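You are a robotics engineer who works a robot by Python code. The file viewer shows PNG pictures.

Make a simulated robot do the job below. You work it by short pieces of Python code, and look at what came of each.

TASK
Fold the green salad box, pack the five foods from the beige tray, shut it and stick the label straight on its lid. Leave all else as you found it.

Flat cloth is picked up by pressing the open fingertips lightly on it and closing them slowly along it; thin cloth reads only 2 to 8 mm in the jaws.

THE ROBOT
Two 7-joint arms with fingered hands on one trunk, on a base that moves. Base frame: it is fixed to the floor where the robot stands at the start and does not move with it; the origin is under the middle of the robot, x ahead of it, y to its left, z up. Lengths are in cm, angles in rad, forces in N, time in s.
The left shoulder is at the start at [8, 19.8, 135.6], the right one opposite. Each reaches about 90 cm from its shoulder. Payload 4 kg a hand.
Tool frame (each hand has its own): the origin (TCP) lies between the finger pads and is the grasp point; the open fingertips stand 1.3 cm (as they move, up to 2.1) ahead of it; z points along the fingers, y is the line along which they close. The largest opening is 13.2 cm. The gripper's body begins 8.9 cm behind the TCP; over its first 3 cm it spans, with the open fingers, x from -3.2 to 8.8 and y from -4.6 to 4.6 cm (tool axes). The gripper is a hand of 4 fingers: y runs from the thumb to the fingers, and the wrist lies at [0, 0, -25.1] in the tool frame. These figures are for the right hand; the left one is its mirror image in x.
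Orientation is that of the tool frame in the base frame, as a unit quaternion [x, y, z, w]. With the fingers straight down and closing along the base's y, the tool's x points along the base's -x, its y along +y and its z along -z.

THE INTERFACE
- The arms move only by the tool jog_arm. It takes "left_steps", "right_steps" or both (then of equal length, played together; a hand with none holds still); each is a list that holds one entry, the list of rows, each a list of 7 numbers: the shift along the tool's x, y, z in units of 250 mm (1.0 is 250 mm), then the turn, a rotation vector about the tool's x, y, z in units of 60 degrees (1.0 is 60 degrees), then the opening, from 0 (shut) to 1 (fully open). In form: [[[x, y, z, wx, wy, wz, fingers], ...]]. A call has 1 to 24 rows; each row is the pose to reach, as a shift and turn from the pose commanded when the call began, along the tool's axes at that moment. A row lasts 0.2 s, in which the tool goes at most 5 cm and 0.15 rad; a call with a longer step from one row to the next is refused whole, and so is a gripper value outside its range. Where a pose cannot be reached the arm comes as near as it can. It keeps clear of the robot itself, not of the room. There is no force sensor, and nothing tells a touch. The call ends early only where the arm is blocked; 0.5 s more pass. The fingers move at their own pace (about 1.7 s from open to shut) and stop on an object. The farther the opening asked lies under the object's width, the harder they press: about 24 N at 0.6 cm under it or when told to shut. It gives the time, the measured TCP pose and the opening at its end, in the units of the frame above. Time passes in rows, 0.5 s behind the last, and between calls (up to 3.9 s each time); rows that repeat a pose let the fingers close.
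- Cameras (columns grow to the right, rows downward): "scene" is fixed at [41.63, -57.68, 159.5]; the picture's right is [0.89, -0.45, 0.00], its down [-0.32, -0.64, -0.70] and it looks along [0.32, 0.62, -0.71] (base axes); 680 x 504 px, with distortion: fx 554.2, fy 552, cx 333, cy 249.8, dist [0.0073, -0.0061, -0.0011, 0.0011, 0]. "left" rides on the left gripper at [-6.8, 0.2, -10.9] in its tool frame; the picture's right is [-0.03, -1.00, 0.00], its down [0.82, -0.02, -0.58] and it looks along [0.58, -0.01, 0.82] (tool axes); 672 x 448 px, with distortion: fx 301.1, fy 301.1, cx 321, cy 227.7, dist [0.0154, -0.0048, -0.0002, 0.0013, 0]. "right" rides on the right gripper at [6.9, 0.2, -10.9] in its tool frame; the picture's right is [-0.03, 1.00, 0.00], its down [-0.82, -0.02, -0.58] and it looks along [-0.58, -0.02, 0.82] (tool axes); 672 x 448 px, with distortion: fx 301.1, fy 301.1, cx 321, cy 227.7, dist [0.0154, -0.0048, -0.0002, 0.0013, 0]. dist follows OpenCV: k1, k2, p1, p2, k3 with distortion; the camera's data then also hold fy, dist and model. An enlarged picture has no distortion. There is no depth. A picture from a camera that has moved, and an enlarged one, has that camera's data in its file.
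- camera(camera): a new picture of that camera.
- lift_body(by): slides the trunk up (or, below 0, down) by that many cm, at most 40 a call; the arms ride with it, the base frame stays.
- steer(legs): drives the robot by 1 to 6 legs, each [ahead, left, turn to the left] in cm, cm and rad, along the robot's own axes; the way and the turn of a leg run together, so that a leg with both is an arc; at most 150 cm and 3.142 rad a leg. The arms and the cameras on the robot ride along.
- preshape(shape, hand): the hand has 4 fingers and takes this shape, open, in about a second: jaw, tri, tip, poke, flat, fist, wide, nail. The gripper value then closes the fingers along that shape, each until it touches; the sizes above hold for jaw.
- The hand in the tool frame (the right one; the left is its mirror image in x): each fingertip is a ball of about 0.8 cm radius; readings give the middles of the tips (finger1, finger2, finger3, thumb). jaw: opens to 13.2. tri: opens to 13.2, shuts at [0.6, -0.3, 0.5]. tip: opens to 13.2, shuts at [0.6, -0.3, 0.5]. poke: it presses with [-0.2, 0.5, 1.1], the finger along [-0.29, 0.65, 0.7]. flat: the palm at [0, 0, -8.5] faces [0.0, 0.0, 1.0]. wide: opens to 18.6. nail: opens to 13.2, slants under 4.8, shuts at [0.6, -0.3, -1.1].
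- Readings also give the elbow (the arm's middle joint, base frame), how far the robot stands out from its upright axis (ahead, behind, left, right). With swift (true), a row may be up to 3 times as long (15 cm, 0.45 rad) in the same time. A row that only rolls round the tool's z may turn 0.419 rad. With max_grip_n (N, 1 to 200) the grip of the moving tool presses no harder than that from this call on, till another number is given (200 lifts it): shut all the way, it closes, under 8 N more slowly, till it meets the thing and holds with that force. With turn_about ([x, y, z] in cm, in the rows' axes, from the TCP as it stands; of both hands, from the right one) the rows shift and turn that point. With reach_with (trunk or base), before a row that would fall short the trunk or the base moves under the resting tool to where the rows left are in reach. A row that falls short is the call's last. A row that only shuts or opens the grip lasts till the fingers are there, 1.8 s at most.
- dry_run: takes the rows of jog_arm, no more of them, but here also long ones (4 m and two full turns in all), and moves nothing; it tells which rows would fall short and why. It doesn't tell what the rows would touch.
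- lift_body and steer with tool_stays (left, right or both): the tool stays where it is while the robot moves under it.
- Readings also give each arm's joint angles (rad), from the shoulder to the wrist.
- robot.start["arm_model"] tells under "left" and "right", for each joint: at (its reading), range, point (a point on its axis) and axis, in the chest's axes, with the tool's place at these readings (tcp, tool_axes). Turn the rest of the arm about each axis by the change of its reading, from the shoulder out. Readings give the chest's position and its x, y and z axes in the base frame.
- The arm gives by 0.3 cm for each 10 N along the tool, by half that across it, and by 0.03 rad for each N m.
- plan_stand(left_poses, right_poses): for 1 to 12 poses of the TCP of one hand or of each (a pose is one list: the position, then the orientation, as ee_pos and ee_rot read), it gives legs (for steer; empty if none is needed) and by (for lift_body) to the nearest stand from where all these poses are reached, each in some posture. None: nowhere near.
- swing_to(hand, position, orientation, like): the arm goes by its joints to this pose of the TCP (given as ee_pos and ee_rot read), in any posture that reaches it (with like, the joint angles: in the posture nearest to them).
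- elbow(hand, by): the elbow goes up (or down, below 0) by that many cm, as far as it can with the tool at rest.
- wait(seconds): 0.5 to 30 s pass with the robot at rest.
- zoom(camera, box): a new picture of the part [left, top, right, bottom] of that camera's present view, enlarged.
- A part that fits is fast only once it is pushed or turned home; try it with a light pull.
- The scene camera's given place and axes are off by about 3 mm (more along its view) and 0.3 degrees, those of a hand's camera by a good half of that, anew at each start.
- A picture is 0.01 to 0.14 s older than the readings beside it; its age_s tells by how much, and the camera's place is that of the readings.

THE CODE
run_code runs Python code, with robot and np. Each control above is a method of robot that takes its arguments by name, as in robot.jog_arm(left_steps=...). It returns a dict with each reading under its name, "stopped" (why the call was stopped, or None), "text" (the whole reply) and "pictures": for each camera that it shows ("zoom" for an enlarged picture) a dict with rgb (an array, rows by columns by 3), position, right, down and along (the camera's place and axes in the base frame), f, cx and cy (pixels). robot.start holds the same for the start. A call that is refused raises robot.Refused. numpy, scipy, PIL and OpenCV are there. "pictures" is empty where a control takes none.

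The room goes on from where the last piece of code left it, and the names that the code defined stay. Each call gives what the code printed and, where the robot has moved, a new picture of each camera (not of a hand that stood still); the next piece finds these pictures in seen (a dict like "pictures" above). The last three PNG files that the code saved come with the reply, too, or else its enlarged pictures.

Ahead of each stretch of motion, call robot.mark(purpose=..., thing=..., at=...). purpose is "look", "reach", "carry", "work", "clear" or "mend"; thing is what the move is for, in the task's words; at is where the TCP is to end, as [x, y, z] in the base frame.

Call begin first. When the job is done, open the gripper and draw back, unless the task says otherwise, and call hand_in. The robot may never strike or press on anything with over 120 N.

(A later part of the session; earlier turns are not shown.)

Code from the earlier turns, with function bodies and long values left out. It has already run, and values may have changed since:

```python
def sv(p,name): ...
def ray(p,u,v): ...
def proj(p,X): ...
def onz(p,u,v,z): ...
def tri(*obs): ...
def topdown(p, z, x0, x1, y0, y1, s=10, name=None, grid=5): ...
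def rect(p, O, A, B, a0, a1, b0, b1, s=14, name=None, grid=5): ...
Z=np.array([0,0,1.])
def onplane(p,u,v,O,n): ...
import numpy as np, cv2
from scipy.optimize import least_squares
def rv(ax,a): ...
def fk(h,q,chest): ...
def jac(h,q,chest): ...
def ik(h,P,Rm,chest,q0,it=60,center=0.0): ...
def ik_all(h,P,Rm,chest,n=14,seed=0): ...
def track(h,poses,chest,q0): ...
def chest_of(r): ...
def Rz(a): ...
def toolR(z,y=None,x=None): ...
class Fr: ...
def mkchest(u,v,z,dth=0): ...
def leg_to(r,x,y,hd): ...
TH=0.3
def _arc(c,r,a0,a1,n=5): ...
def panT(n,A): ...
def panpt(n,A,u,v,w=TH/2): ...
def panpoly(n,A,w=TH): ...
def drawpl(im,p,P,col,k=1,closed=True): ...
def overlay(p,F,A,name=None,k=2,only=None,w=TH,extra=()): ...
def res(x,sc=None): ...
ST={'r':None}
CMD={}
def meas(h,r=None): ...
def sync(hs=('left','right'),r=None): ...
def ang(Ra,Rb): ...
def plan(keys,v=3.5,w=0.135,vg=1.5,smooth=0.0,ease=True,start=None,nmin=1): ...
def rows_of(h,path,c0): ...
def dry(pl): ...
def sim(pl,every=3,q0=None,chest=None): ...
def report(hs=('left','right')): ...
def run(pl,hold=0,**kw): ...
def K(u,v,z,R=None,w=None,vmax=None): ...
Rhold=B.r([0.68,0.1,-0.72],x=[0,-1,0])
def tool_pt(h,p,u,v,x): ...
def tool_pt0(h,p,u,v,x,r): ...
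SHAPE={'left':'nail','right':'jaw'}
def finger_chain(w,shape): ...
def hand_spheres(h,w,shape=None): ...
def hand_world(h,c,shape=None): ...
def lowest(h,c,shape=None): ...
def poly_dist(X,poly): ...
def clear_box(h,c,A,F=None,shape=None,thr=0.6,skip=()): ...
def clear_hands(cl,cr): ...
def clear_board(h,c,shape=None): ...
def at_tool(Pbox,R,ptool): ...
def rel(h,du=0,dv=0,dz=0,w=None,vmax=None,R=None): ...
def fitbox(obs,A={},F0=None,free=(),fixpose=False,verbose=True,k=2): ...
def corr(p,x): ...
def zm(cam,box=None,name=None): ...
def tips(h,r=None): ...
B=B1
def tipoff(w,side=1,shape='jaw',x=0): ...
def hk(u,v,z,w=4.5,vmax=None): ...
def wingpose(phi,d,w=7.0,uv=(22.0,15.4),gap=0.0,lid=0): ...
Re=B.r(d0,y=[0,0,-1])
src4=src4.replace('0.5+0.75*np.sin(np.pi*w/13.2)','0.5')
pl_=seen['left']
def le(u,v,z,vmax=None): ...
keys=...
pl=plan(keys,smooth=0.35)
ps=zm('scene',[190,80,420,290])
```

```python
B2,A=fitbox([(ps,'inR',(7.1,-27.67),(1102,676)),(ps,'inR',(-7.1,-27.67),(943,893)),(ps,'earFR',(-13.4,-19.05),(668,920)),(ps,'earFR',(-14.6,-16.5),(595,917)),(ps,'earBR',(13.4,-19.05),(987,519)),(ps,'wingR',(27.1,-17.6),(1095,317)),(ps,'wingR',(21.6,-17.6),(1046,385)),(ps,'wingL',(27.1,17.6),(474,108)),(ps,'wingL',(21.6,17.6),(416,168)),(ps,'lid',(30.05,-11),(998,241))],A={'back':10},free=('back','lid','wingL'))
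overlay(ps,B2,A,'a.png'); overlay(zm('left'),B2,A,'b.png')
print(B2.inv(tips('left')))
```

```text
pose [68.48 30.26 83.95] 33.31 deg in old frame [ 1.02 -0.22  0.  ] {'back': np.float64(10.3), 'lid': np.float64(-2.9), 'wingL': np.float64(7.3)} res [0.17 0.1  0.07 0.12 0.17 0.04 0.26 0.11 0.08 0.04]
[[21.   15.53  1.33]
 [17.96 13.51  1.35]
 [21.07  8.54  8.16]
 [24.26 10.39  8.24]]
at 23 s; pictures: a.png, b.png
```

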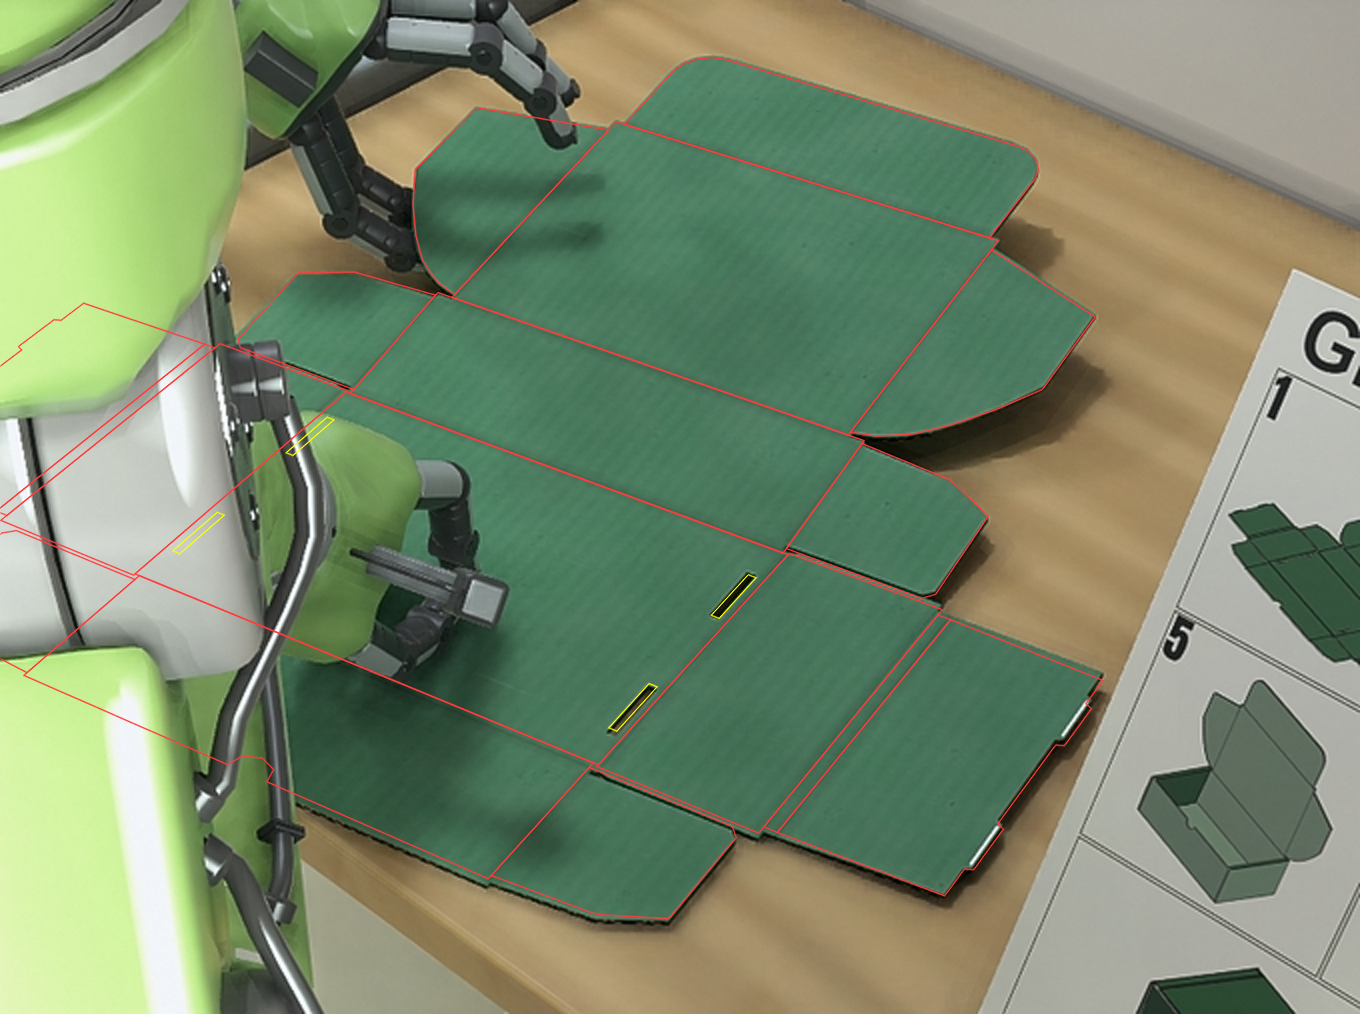

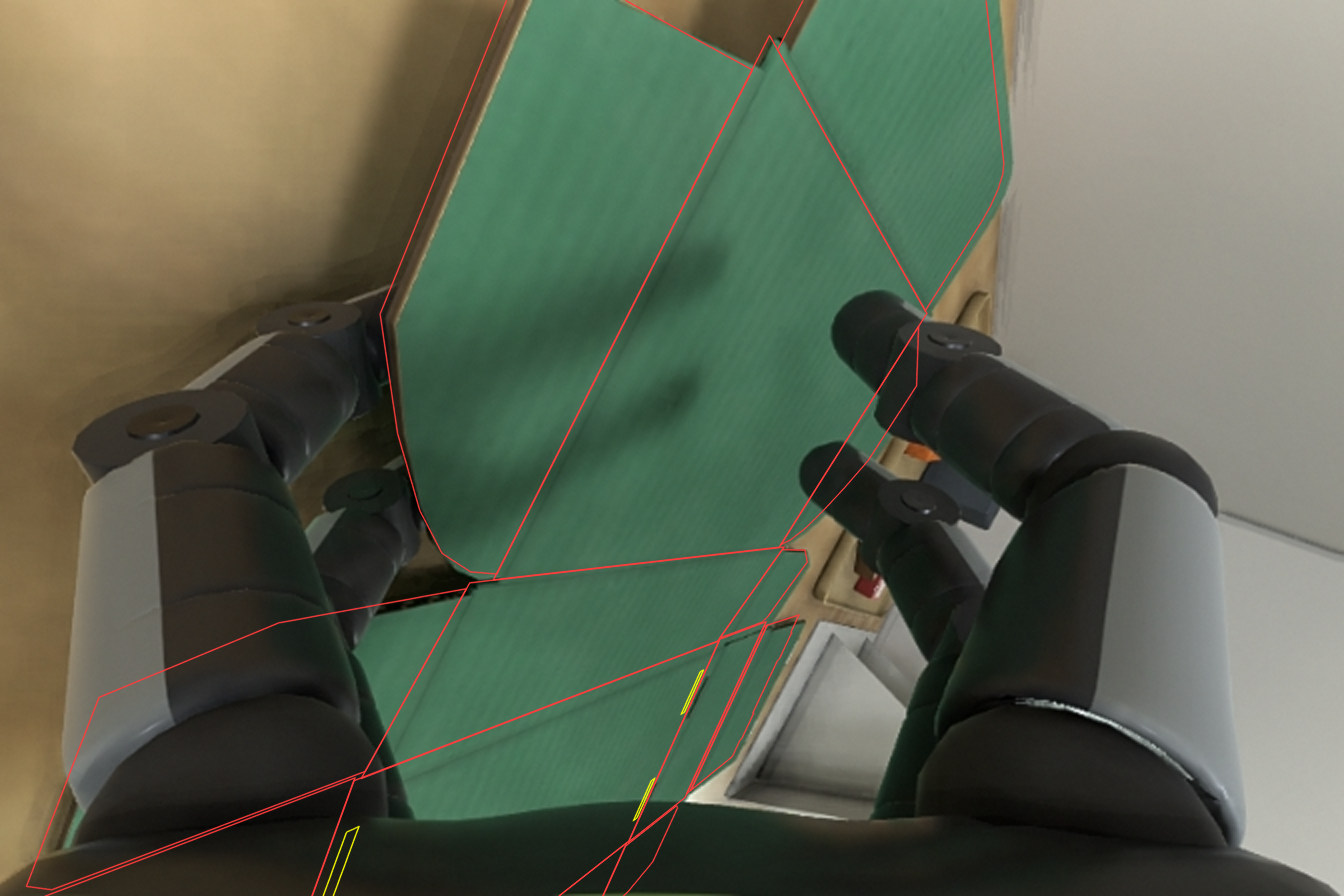

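```python
overlay(zm('right'),B2,A,'a.png')
p2=zm('left',[170,250,420,417]); overlay(p2,B2,A,'b.png')
p3=zm('scene',[270,170,400,280]); sv(p3,'c.png')
```

```text
at 23 s; pictures: a.png, b.png, c.png
```

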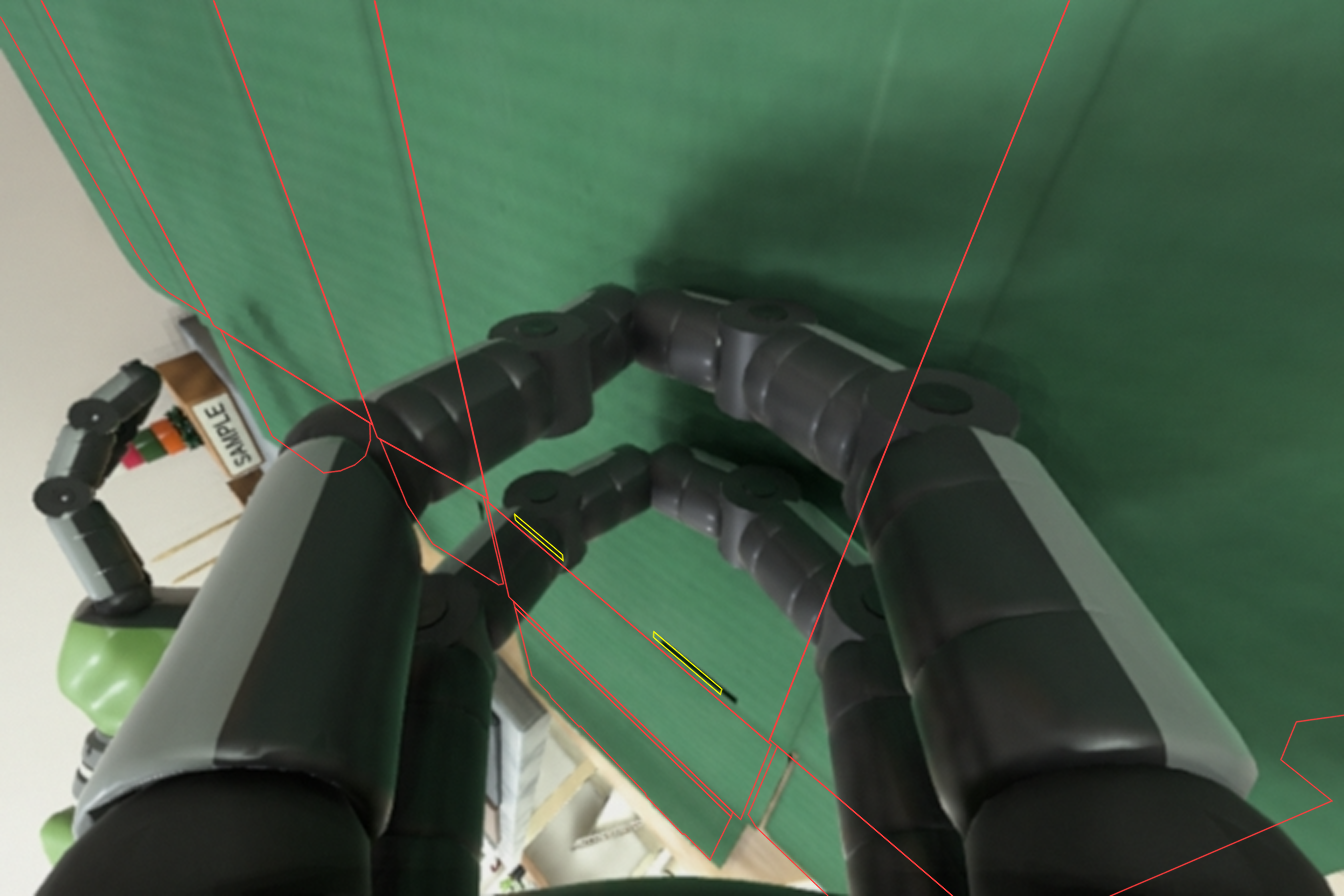

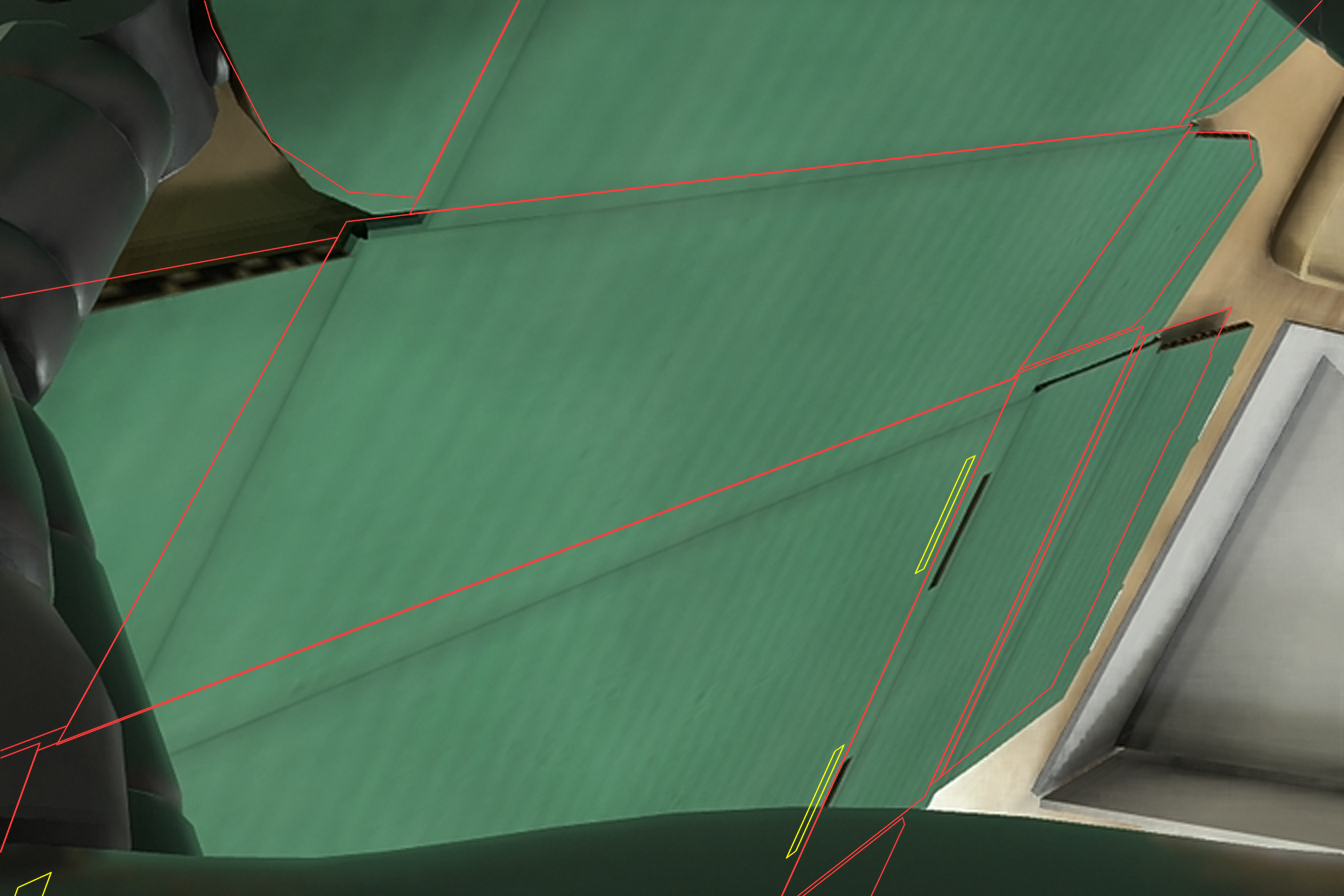

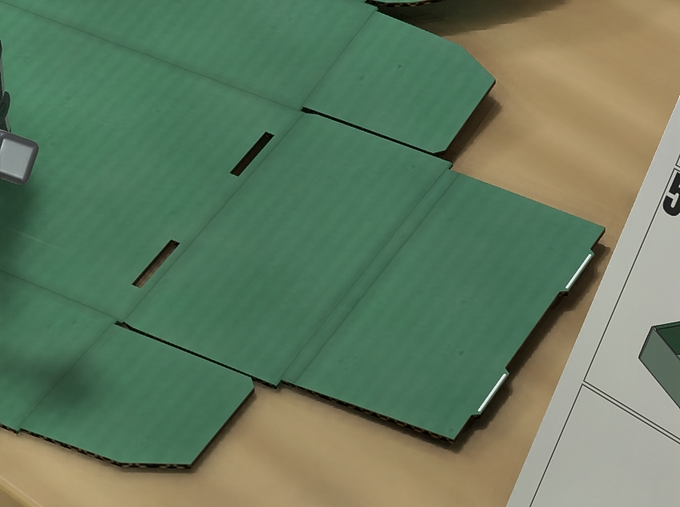

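```python
class Fr6(Fr):
    def __init__(s,o,th,pitch=0,roll=0): s.o=np.array(o,float); s.th=th; s.pitch=pitch; s.roll=roll; s.R=Rz(th)@rv([0,-1,0],pitch)@rv([1,0,0],roll)
def fit6(obs,A={},F0=None,free=(),k=2):
    F0=F0 or B
    def unpack(x):
        AA=dict(A); AA.update({n:x[6+i] for i,n in enumerate(free)}); return Fr6(x[:3],x[3],x[4],x[5]),AA
    def res(x):
        F,AA=unpack(x); o=[]
        for p,n,pt,uv in obs:
            P=F.p(panpt(n,AA,pt[0],pt[1],pt[2] if len(pt)>2 else TH)); d=np.linalg.norm(P-p['position'])
            o+=list((proj(p,P)[0]-(np.array(uv)+.5)/k+.5)*d/p['f'])
        return np.r_[o,1e-4*(x-x0)]
    x0=np.array([*F0.o,F0.th,0,0]+[A.get(n,0) for n in free],float)
    s=least_squares(res,x0); F,AA=unpack(s.x)
    print('pose',F.o,'yaw,pitch,roll',np.degrees(s.x[3:6]),'in old frame',F0.inv(F.o),{n:round(float(AA[n]),1) for n in free},'res',np.linalg.norm(s.fun[:2*len(obs)].reshape(-1,2),axis=1))
    return F,AA
pr=zm('right')
ob=[(ps,'inR',(7.1,-27.67),(1102,676)),(ps,'inR',(-7.1,-27.67),(943,893)),(ps,'earFR',(-13.4,-19.05),(668,920)),(ps,'earFR',(-14.6,-16.5),(595,917)),(ps,'earBR',(13.4,-19.05),(987,519)),(ps,'wingR',(27.1,-17.6),(1095,317)),(ps,'wingR',(21.6,-17.6),(1046,385)),(ps,'wingL',(27.1,17.6),(474,108)),(ps,'wingL',(21.6,17.6),(416,168)),(ps,'lid',(30.05,-11),(998,241)),
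(p2,'inR',(7.1,-27.67),(1252,327)),(p2,'base',(7.8,-11.8),(1036,390)),(p2,'base',(4.05,-11.45),(961,532)),(p2,'back',(15.1,11.83),(356,238)),(p2,'earBR',(13.4,-19.05),(1262,175)),
(pr,'base',(-5.6,11.45),(736,700)),(pr,'base',(-7.8,11.8),(795,757)),(pr,'inL',(-7.1,27.67),(720,866))]
F6,A=fit6(ob,A={'back':8},F0=B2,free=('back','lid','wingL','front'))
X,rr,L=hand_world('right',meas('right')+(0,)); Xb=F6.inv(X); i=(Xb[:,2]-rr).argsort()[:6]; print([(L[j],Xb[j],round(Xb[j,2]-rr[j],2)) for j in i]); print(ST['r']['right_fingertips'])
```

```text
pose [68.27 29.75 84.25] yaw,pitch,roll [33.51  0.47 -0.69] in old frame [-0.46 -0.31  0.3 ] {'back': 6.8, 'lid': 0.5, 'wingL': 12.1, 'front': 0.4} res [0.18 0.19 0.09 0.08 0.18 0.04 0.27 0.09 0.19 0.01 0.1  0.24 0.17 0.19 0.17 0.17 0.38 0.06]
[('dist+', array([-5.04, -1.68,  0.68]), np.float64(-0.27)), ('mid+', array([-5.04, -1.68,  0.68]), np.float64(-0.27)), ('dist+', array([-3.9 , -1.54,  0.64]), np.float64(-0.24)), ('tip+', array([-2.76, -1.39,  0.6 ]), np.float64(-0.2)), ('dist+', array([-5.48,  1.88,  0.97]), np.float64(0.02)), ('mid+', array([-5.48,  1.88,  0.97]), np.float64(0.02))]
[[1.83, 0.19, 0.37], [-1.78, 0.52, 0.47], [-1.75, -0.55, 0.37], [1.81, -0.74, 0.57]]
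at 23 s; pictures: none, as the robot has not moved
```

```python
B=Fr([68.2,29.9,83.95],np.radians(33.4))
Rhold=CMD['right'][1]
robot.mark(purpose='work',thing='fold the box: raise the back wall',at=B.p(12,12,15).tolist())
def wingpose(phi,d,w=7.5,uv=(20.2,14.3),off=1.0,wing=12,lid=3):
    A={'back':phi,'lid':lid,'wingL':wing}; n=panT('lid',A)[0]@Z
    R=B.r(d,y=-n); c=panpt('wingL',A,uv[0],uv[1],-off)
    return (at_tool(c,R,tipoff(w)),R,w)
dnow=B.R.T@CMD['left'][1][:,2]; print(dnow,B.inv(wingpose(8,dnow)[0]),B.inv(CMD['left'][0]))
d1=np.array([0.36,-0.76,-0.54])
dphi=lambda p: dnow+(d1-dnow)*np.clip((p-10)/35,0,1)
arc=[wingpose(p,dphi(p)) for p in range(15,71,5)]
hold=[rel('right',dz=1.2),K(-0.3,0.5,2.7),K(-0.3,0.5,1.35,vmax=0.8)]
pl=plan({'right':hold+[None]*len(arc),'left':[None]*3+arc},v=2.2); sim(pl,0)
r=run(pl)
ps=zm('scene',[190,20,420,290]); overlay(ps,B,{'back':70,'wingL':12,'lid':3},'a.png')
```

```text
[ 0.4  -0.63 -0.67] [20.59 11.7   5.35] [21.33 12.56  4.98]
right 17 rows; max err 0.00 cm 0.000 rad
left 17 rows; max err 0.00 cm 0.000 rad
["left joints allow a turn about the tool's z of: [4.189, -2.094]", "right joints allow a turn about the tool's z of: [2.793, -3.316]"]
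left box [ 7.92 12.86 12.34] meas-cmd [0.07 0.03 0.06] rot [ 0.06 -0.35  0.61] w 7.39 q [ 0.28  0.04  0.8   1.07  1.68 -2.04  1.06]
right box [-0.35  0.41  1.88] meas-cmd [-0.05 -0.09  0.53] rot [-0.37 -0.09  0.11] w 0.0 q [-0.61 -0.53  0.93  1.44  2.41  1.36  0.21]
t 26.8 chest [27.22, -1.13, 128.14] stopped None
at 27 s; pictures: scene, right, left, a.png
```

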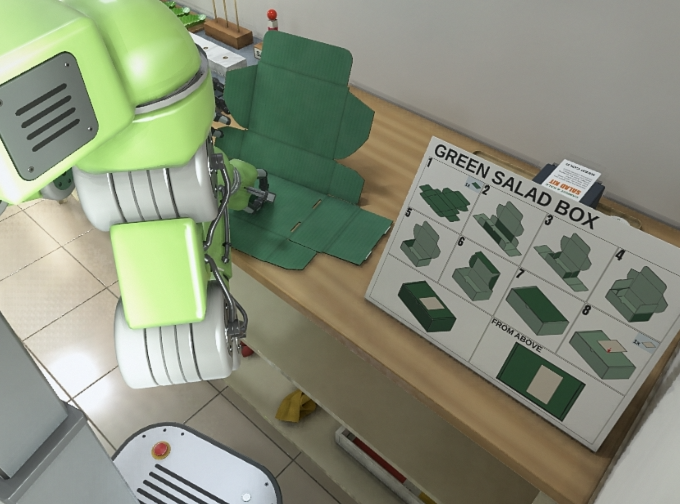

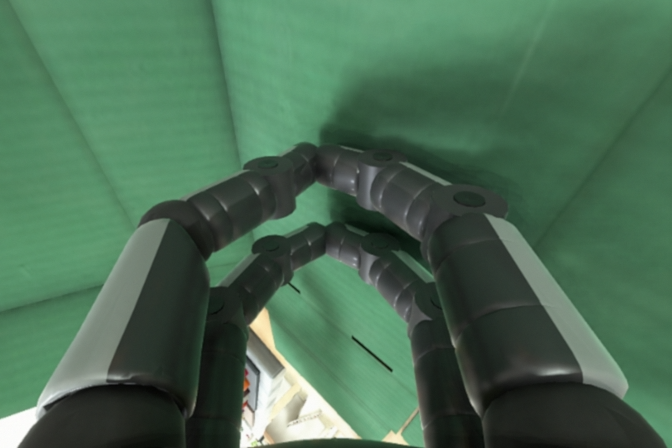

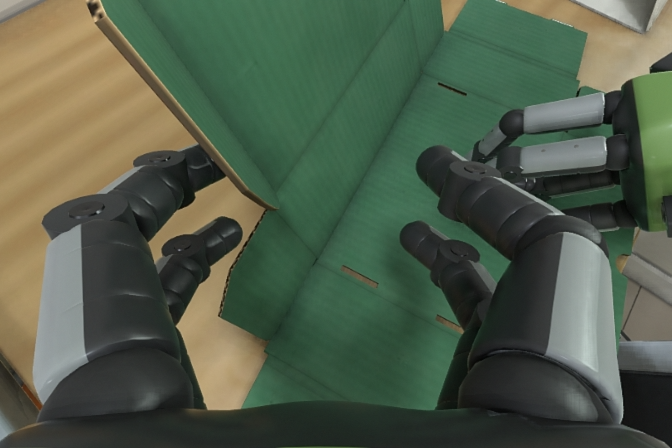

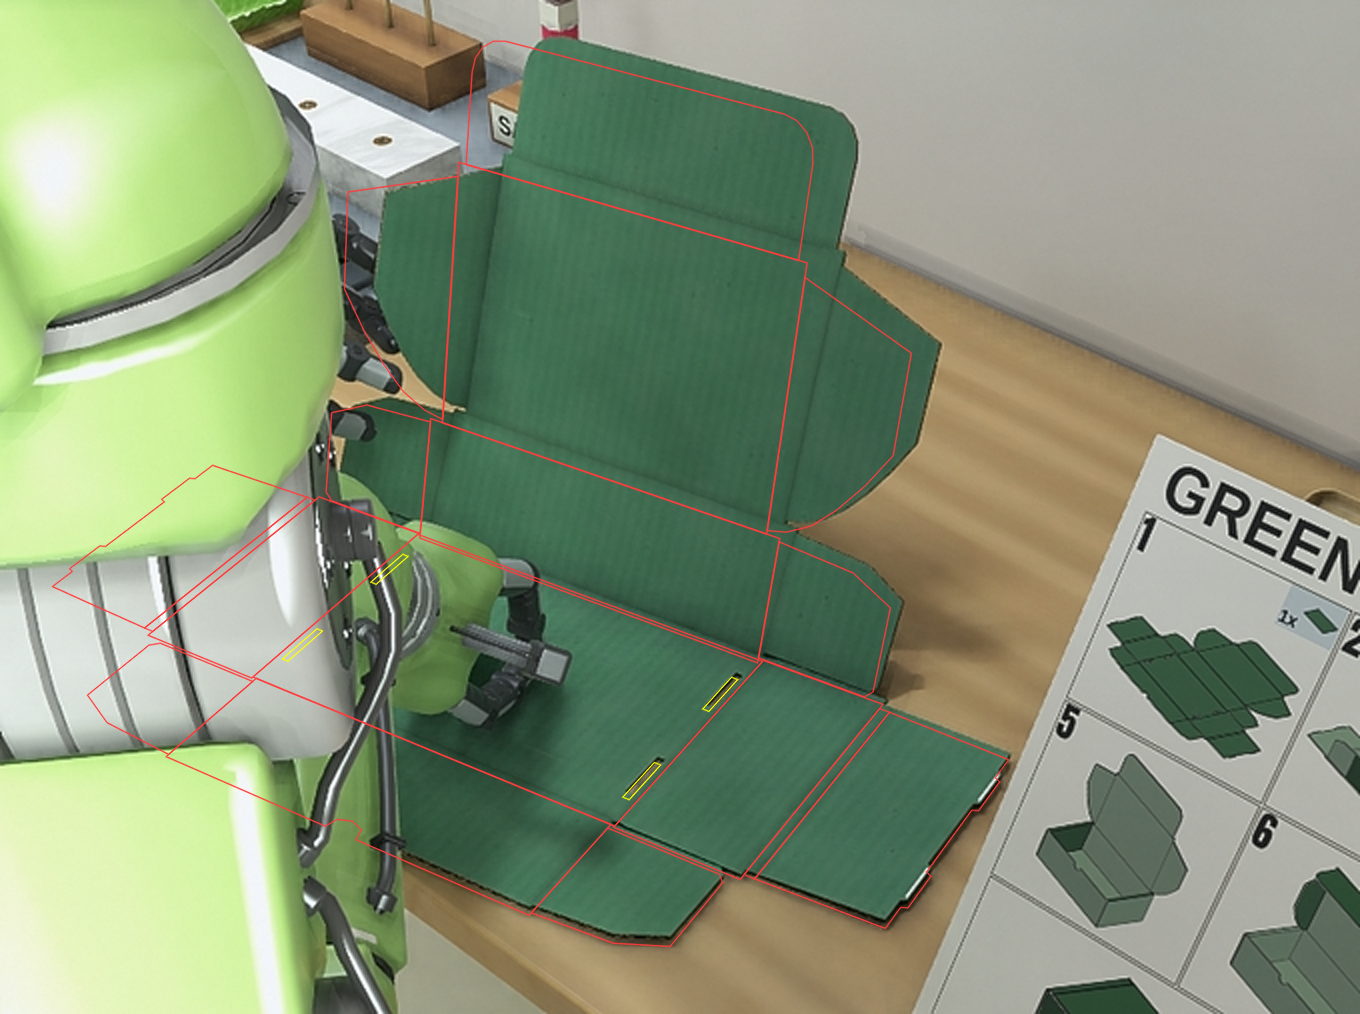

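```python
pl_=zm('left')
ob=[(ps,'inR',(7.1,-27.67),(1009,753)),(ps,'inR',(-7.1,-27.67),(886,919)),(ps,'earFR',(-13.4,-19.05),(672,935)),(ps,'earBR',(13.4,-19.05),(902,599)),(ps,'wingR',(27.1,-17.6),(940,345)),(ps,'wingR',(21.6,-17.6),(919,441)),(ps,'wingL',(27.1,17.6),(386,195)),(ps,'wingL',(21.6,17.6),(377,288)),(ps,'lid',(30.05,-11),(845,253)),(ps,'lid',(30.05,11),(505,156)),
(pl_,'base',(4.05,11.45),(720,553)),(pl_,'base',(4.05,-11.45),(904,177)),(pl_,'wingL',(21.6,17.6),(208,20)),(pl_,'earBL',(13.4,19.05),(447,630)),(pl_,'back',(15.1,11.0),(552,416))]
B2,A=fitbox(ob,A={'back':60},free=('back','lid','wingL'))
def inpanel(n,A,X,F=None):
    R,t=panT(n,A); return ((F or B).inv(X)-t)@R
print(inpanel('wingL',A,tips('left'),B2))
overlay(pl_,B2,A,'a.png')
```

```text
pose [68.93 30.88 83.95] 32.65 deg in old frame [1.15 0.41 0.  ] {'back': np.float64(72.8), 'lid': np.float64(-21.4), 'wingL': np.float64(61.6)} res [0.24 0.28 0.29 0.63 0.34 0.41 2.04 1.27 0.6  1.04 0.84 0.84 6.34 0.93 0.68]
[[20.83 14.56 -0.52]
 [17.84 14.35 -2.68]
 [13.02 18.04  3.96]
 [15.96 18.24  6.16]]
at 27 s; pictures: a.png
```

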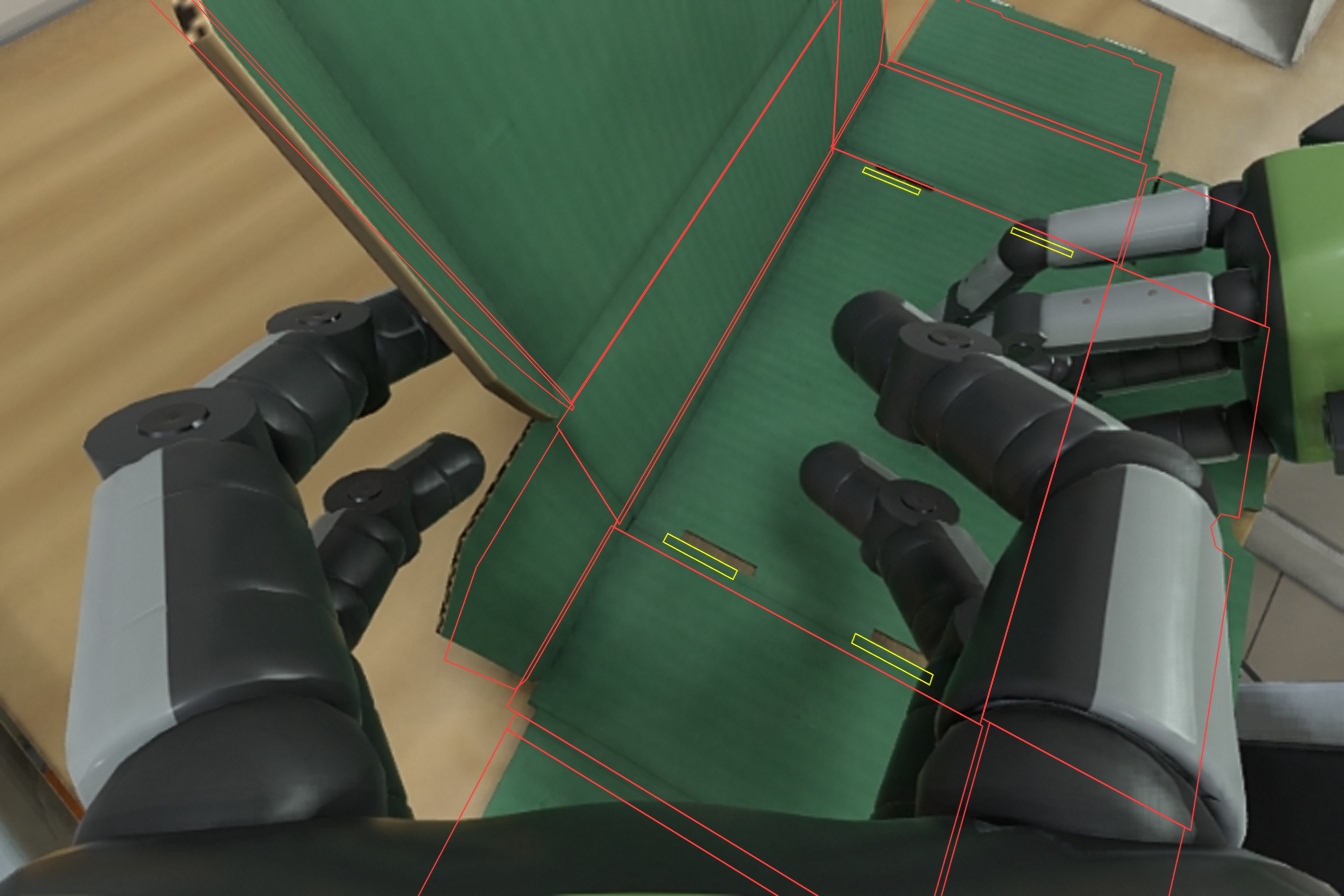

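```python
ob2=[o for i,o in enumerate(ob) if i!=12]
B2,A=fitbox(ob2,A={'back':60},free=('back','lid','wingL'))
print(inpanel('wingL',A,tips('left'),B2)); print(inpanel('lid',A,tips('left'),B2))
overlay(pl_,B2,A,'a.png')
```

```text
pose [68.53 30.1  83.95] 33.53 deg in old frame [ 0.39 -0.02  0.  ] {'back': np.float64(54.5), 'lid': np.float64(10.5), 'wingL': np.float64(20.9)} res [0.17 0.25 0.32 0.16 0.13 0.29 0.52 0.41 0.18 0.23 0.3  0.19 0.47 0.71]
[[21.8  14.39  1.92]
 [18.61 15.91  0.81]
 [15.41 14.86  9.14]
 [18.55 13.31 10.29]]
[[21.8  13.54  3.01]
 [18.61 15.35  2.52]
 [15.41 11.39  9.93]
 [18.55  9.53 10.45]]
at 27 s; pictures: a.png
```

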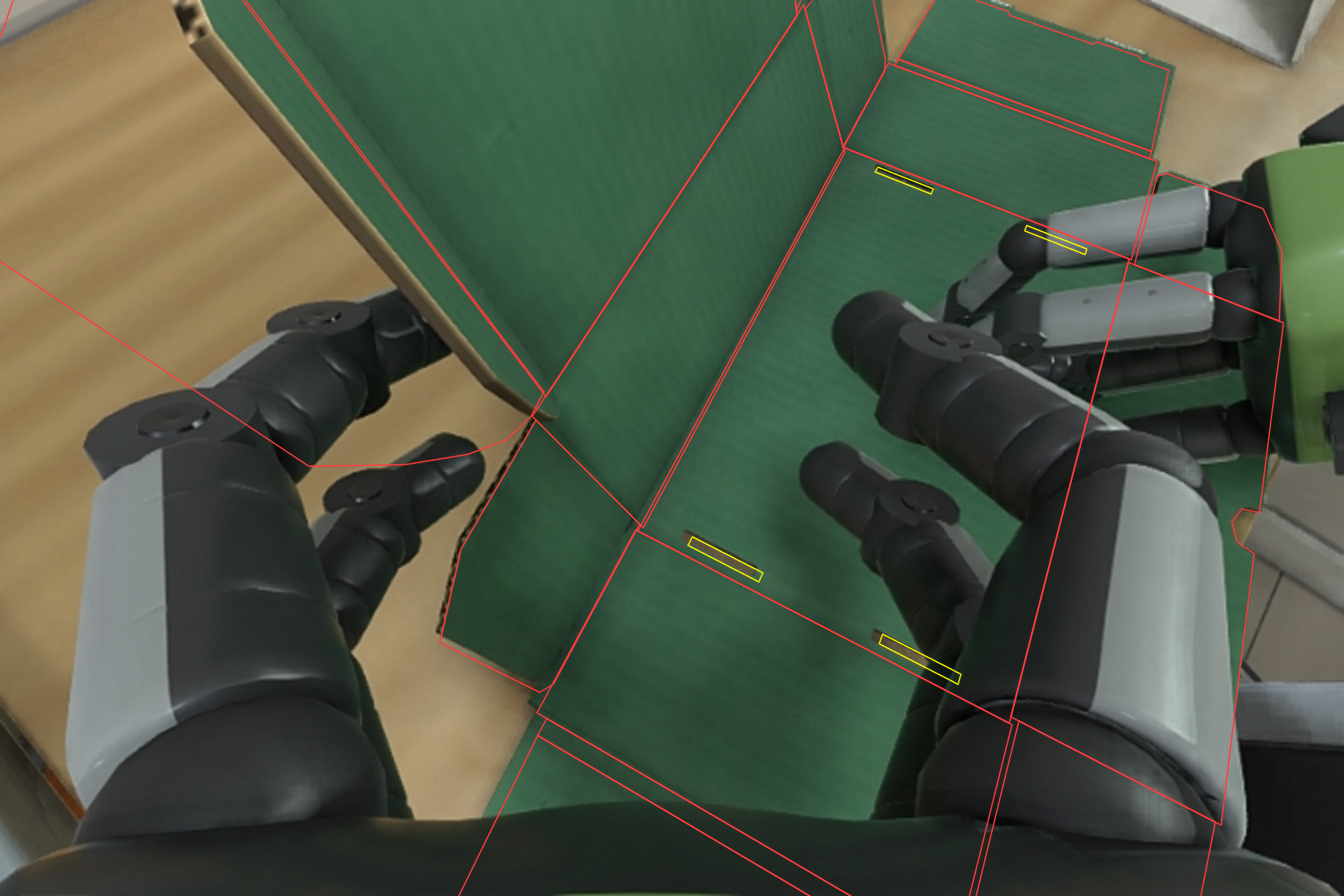

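```python
ob3=ob2+[(pl_,'wingL',(27.1,17.6),(205,25)),(pl_,'wingL',(21.6,17.6),(492,378))]
B2,A=fitbox(ob3,A={'back':60,'wingL':65},free=('back','lid','wingL'))
print(inpanel('wingL',A,tips('left'),B2)); print(inpanel('lid',A,tips('left'),B2))
overlay(pl_,B2,A,'a.png'); overlay(ps,B2,A,'b.png')
```

```text
pose [68.63 30.22 83.95] 33.23 deg in old frame [0.54 0.03 0.  ] {'back': np.float64(58.9), 'lid': np.float64(4.8), 'wingL': np.float64(56.6)} res [0.15 0.17 0.22 0.02 0.16 0.27 0.27 0.23 0.07 0.05 0.16 0.22 0.48 0.69 0.07 0.14]
[[21.56 14.62 -0.52]
 [18.39 15.15 -2.34]
 [15.02 19.05  5.03]
 [18.15 18.52  6.9 ]]
[[21.56 13.55  2.8 ]
 [18.39 15.36  2.24]
 [15.02 11.35  9.56]
 [18.15  9.5  10.15]]
at 27 s; pictures: a.png, b.png
```

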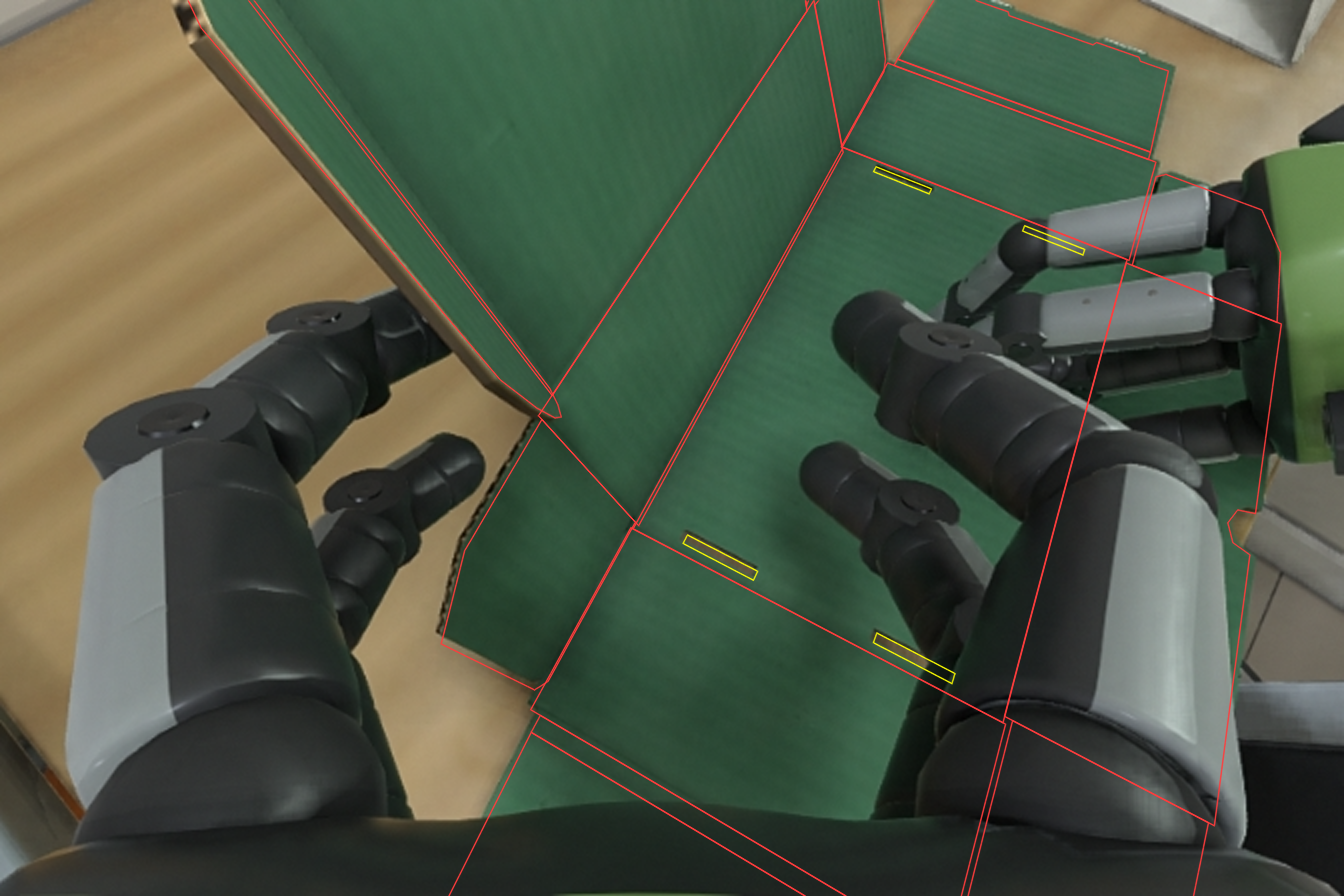

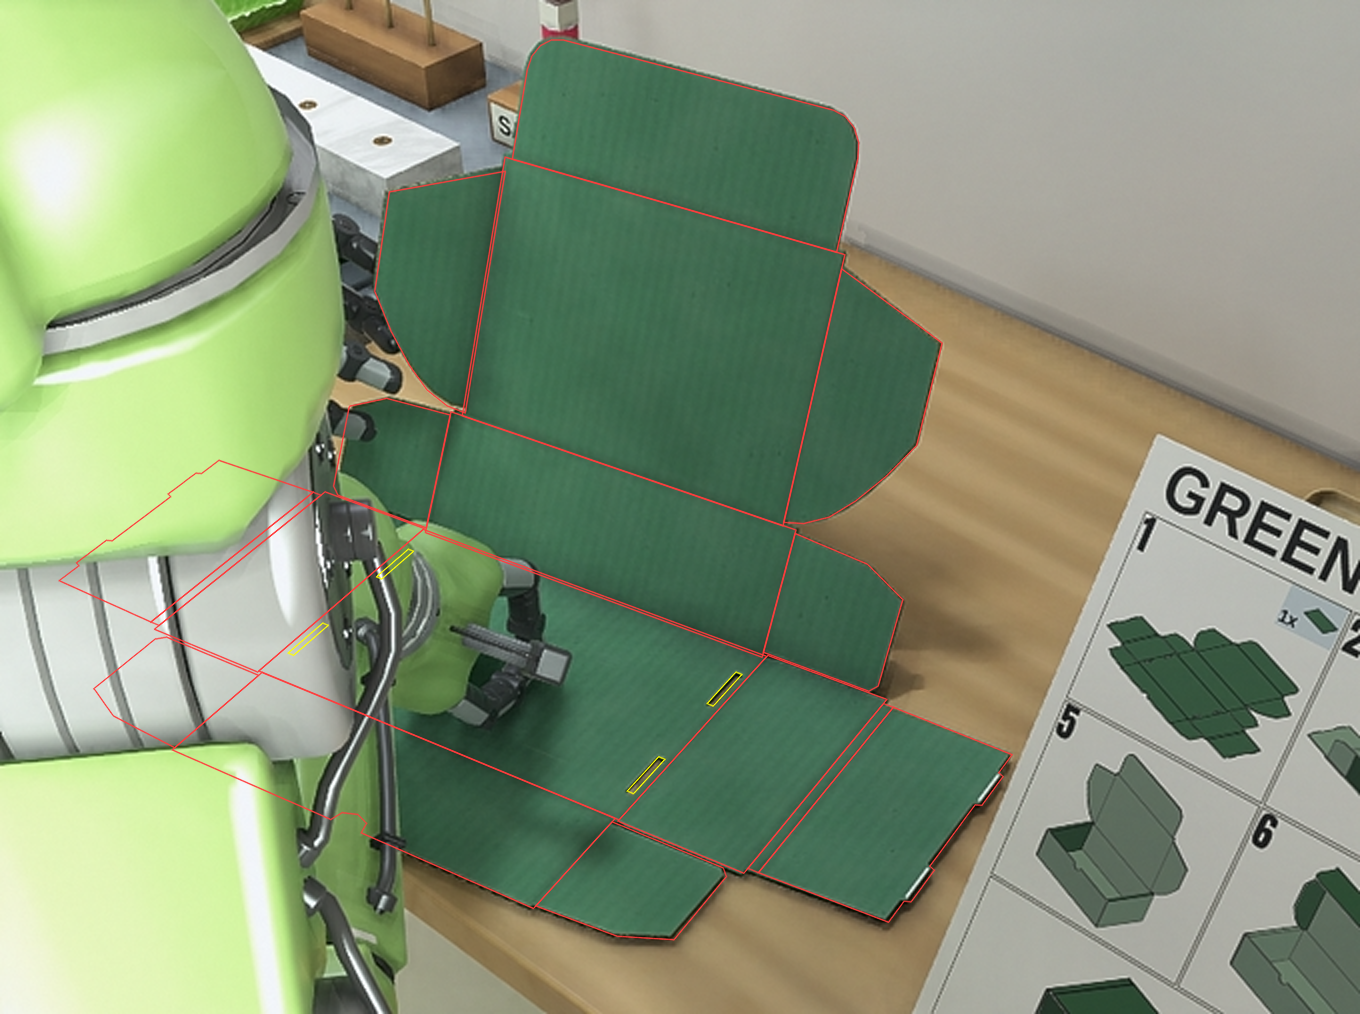

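```python
B=B2
def lidpose(phi,d,w=8.5,uv=(19.6,9.8),off=0.95,lid=4):
    A={'back':phi,'lid':lid}; n=panT('lid',A)[0]@Z
    R=B.r(d,y=-n); c=panpt('lid',A,uv[0],uv[1],-off)
    return (at_tool(c,R,tipoff(w)),R,w)
d2=np.array([0.22,-0.85,-0.48])
seq=[(50,1.9,d1*0.6+d2*0.4),(60,1.6,d1*0.3+d2*0.7),(70,1.3,d2),(80,1.1,d2),(90,1.0,d2),(102,0.95,d2)]
arc=[lidpose(p,d,off=o) for p,o,d in seq]
for (p,o,d),c in zip(seq,arc): 
    AA={'back':p,'lid':4,'wingL':50}; print(p,clear_box('left',c,AA),clear_hands(c,CMD['right']),clear_box('right',CMD['right'],AA,skip=('base',)), inpanel('lid',AA,c[0]+np.array([tipoff(8.5,x=s) for s in (-1.8,1.8)])@c[1].T).ravel())
pl=plan({'left':arc},v=2.0); sim(pl,3)
```

```text
50 {'lid': (0.08, 'mid+'), 'wingL': (-0.56, 'prox+')} (8.0, 'tip-', 'prox-') {'front': (0.37, 'prox+')} [21.32  9.28 -1.9  17.88 10.32 -1.9 ]
60 {'lid': (-0.0, 'mid+'), 'wingL': (-0.2, 'prox+')} (6.4, 'tip-', 'prox-') {'front': (0.37, 'prox+')} [21.27  9.13 -1.6  17.93 10.47 -1.6 ]
70 {'lid': (-0.04, 'mid+'), 'wingL': (-0.04, 'mid+')} (5.5, 'tip-', 'prox-') {'front': (0.37, 'prox+')} [21.23  9.03 -1.3  17.97 10.57 -1.3 ]
80 {'lid': (-0.07, 'mid+'), 'wingL': (-0.06, 'mid+')} (5.1, 'tip-', 'prox-') {'front': (0.37, 'prox+')} [21.19  8.95 -1.1  18.01 10.65 -1.1 ]
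90 {'lid': (0.03, 'mid+'), 'wingL': (0.04, 'mid+')} (5.0, 'tip-', 'prox-') {'front': (0.37, 'prox+')} [21.16  8.9  -1.   18.04 10.7  -1.  ]
102 {'lid': (0.15, 'tip+'), 'wingL': (0.18, 'tip+')} (5.0, 'tip-', 'prox-') {'front': (0.37, 'prox+')} [21.13  8.86 -0.95 18.07 10.74 -0.95]
left 12 rows; max err 0.00 cm 0.000 rad
   0 [ 0.27  0.08  0.79  1.03  1.68 -2.03  1.09] 0.00 elbow [-30.  22.  19.]
   3 [ 0.18  0.24  0.71  0.83  1.61 -1.9   1.23] 0.00 elbow [-26.  21.  21.]
   6 [ 0.21  0.21  0.73  0.85  1.76 -2.05  1.08] 0.00 elbow [-27.  22.  21.]
   9 [ 0.26  0.02  0.81  1.02  1.87 -2.19  0.82] 0.00 elbow [-31.  21.  19.]
   11 [ 0.29 -0.07  0.83  1.1   1.91 -2.24  0.64] 0.00 elbow [-33.  21.  18.]
at 27 s; pictures: none, as the robot has not moved
```

```python
via=lidpose(50,d1*0.8+d2*0.2,uv=(19.6,13.3),off=1.3,w=8.2)
back=lidpose(76,d2,off=1.1)
robot.mark(purpose='work',thing='fold the box: raise the back wall',at=arc[-1][0].tolist())
pl=plan({'left':[via]+arc+[arc[-1][:3]+(1.0,),lidpose(90,d2),back]},v=2.0)
r=run(pl)
ps=zm('scene',[170,10,420,290]); overlay(ps,B,{'back':88,'wingL':45},'a.png')
```

```text
["left joints allow a turn about the tool's z of: [4.014, -2.269]"]
left box [ 6.57  8.79 12.01] meas-cmd [ 0.08 -0.08  0.02] rot [-0.44  0.01  0.07] w 8.39 q [ 0.23  0.14  0.73  0.96  1.84 -2.14  0.99]
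right box [-0.87  0.35  1.87] meas-cmd [-0.03 -0.11  0.52] rot [-0.38 -0.27  0.04] w 0.0 q [-0.61 -0.55  0.96  1.41  2.41  1.35  0.22]
t 30.5 chest [27.2, -1.2, 128.12] stopped None
at 30 s; pictures: scene, left, a.png
```

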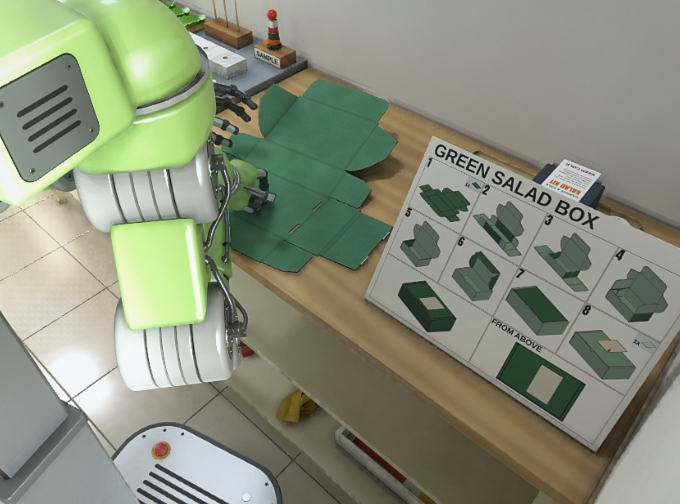

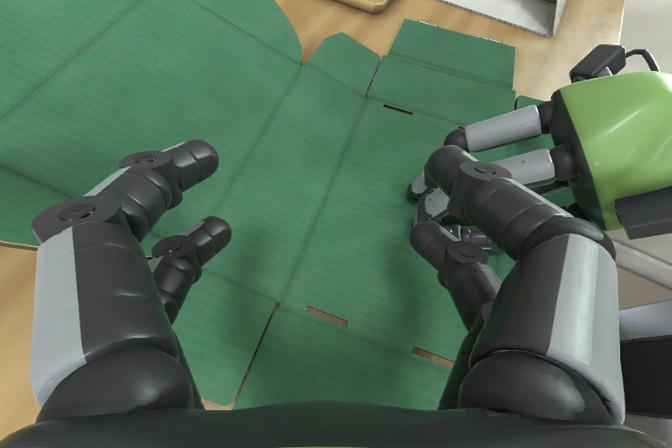

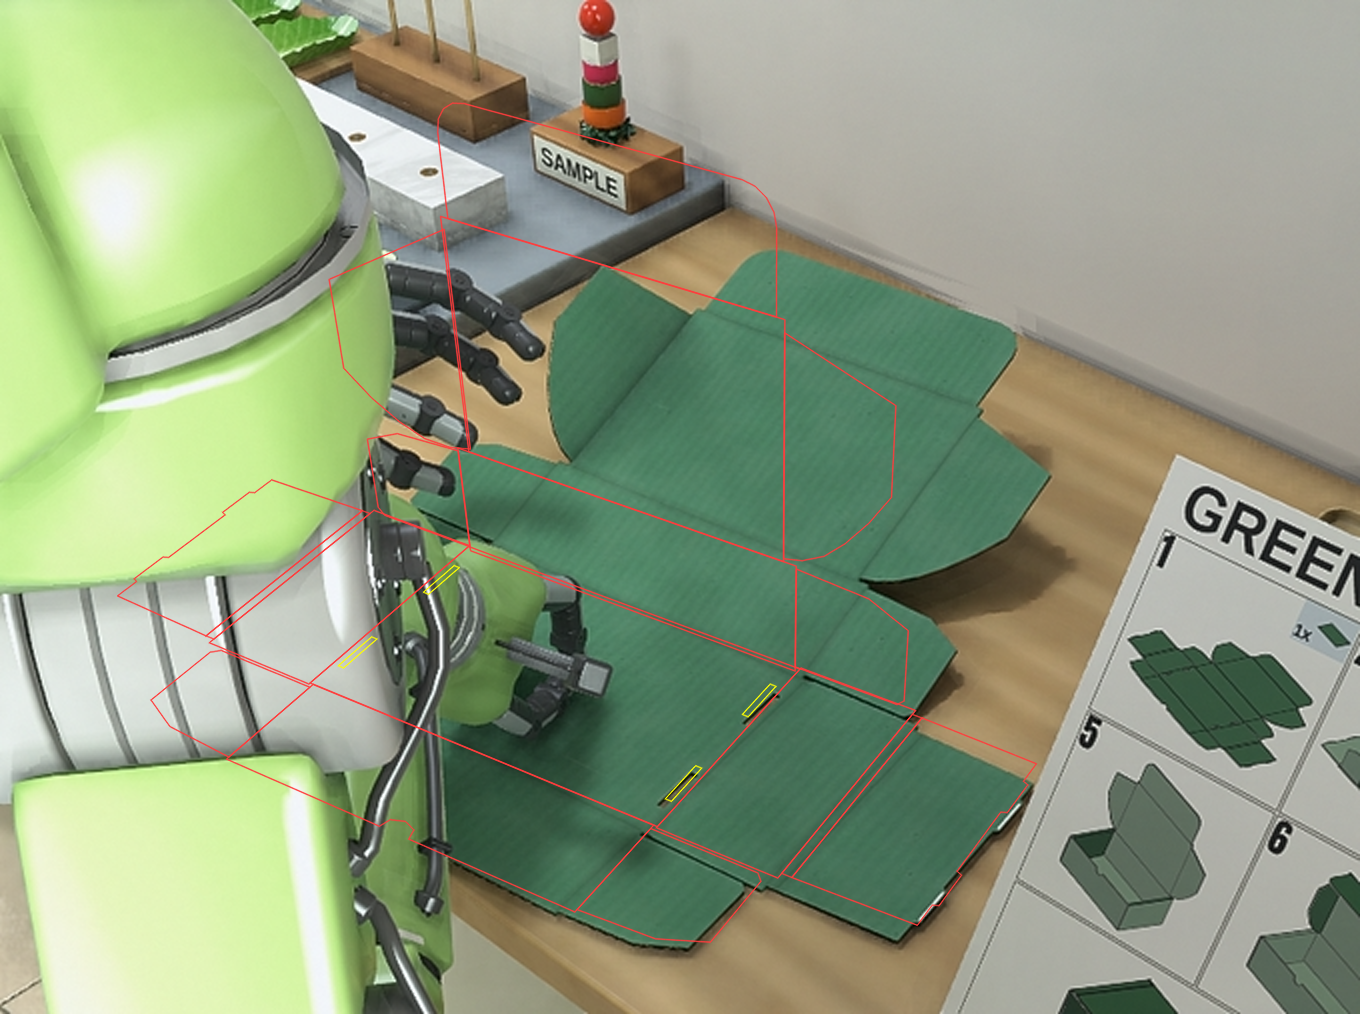

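```python
pl_=zm('left')
ob=[(ps,'inR',(7.1,-27.67),(1033,784)),(ps,'inR',(-7.1,-27.67),(897,937)),(ps,'earFR',(-13.4,-19.05),(689,946)),(ps,'earBR',(13.4,-19.05),(956,652)),(ps,'wingR',(27.1,-17.6),(1049,472)),(ps,'wingR',(21.6,-17.6),(1008,536)),(ps,'wingL',(27.1,17.6),(604,267)),(ps,'wingL',(21.6,17.6),(556,323)),(ps,'lid',(30.05,-11),(982,410)),(ps,'lid',(30.05,11),(697,310)),
(pl_,'base',(4.05,11.45),(655,634)),(pl_,'base',(4.05,-11.45),(796,218)),(pl_,'base',(7.8,11.8),(556,607)),(pl_,'inR',(7.1,-27.67),(812,40)),(pl_,'inR',(-7.1,-27.67),(1030,92)),(pl_,'earBR',(13.4,-19.05),(686,63)),(pl_,'back',(15.1,-11.0),(603,128))]
B2,A=fitbox(ob,A={'back':20,'wingL':45},free=('back','lid','wingL'))
overlay(pl_,B2,A,'a.png'); overlay(ps,B2,A,'b.png')
```

```text
pose [68.85 29.84 83.95] 29.46 deg in old frame [-0.03 -0.44  0.  ] {'back': np.float64(18.8), 'lid': np.float64(-2.4), 'wingL': np.float64(49.1)} res [0.27 0.52 0.41 0.16 0.31 0.29 0.19 0.19 0.02 0.07 0.11 0.17 0.07 0.38 0.58 0.16 0.26]
at 30 s; pictures: a.png, b.png
```

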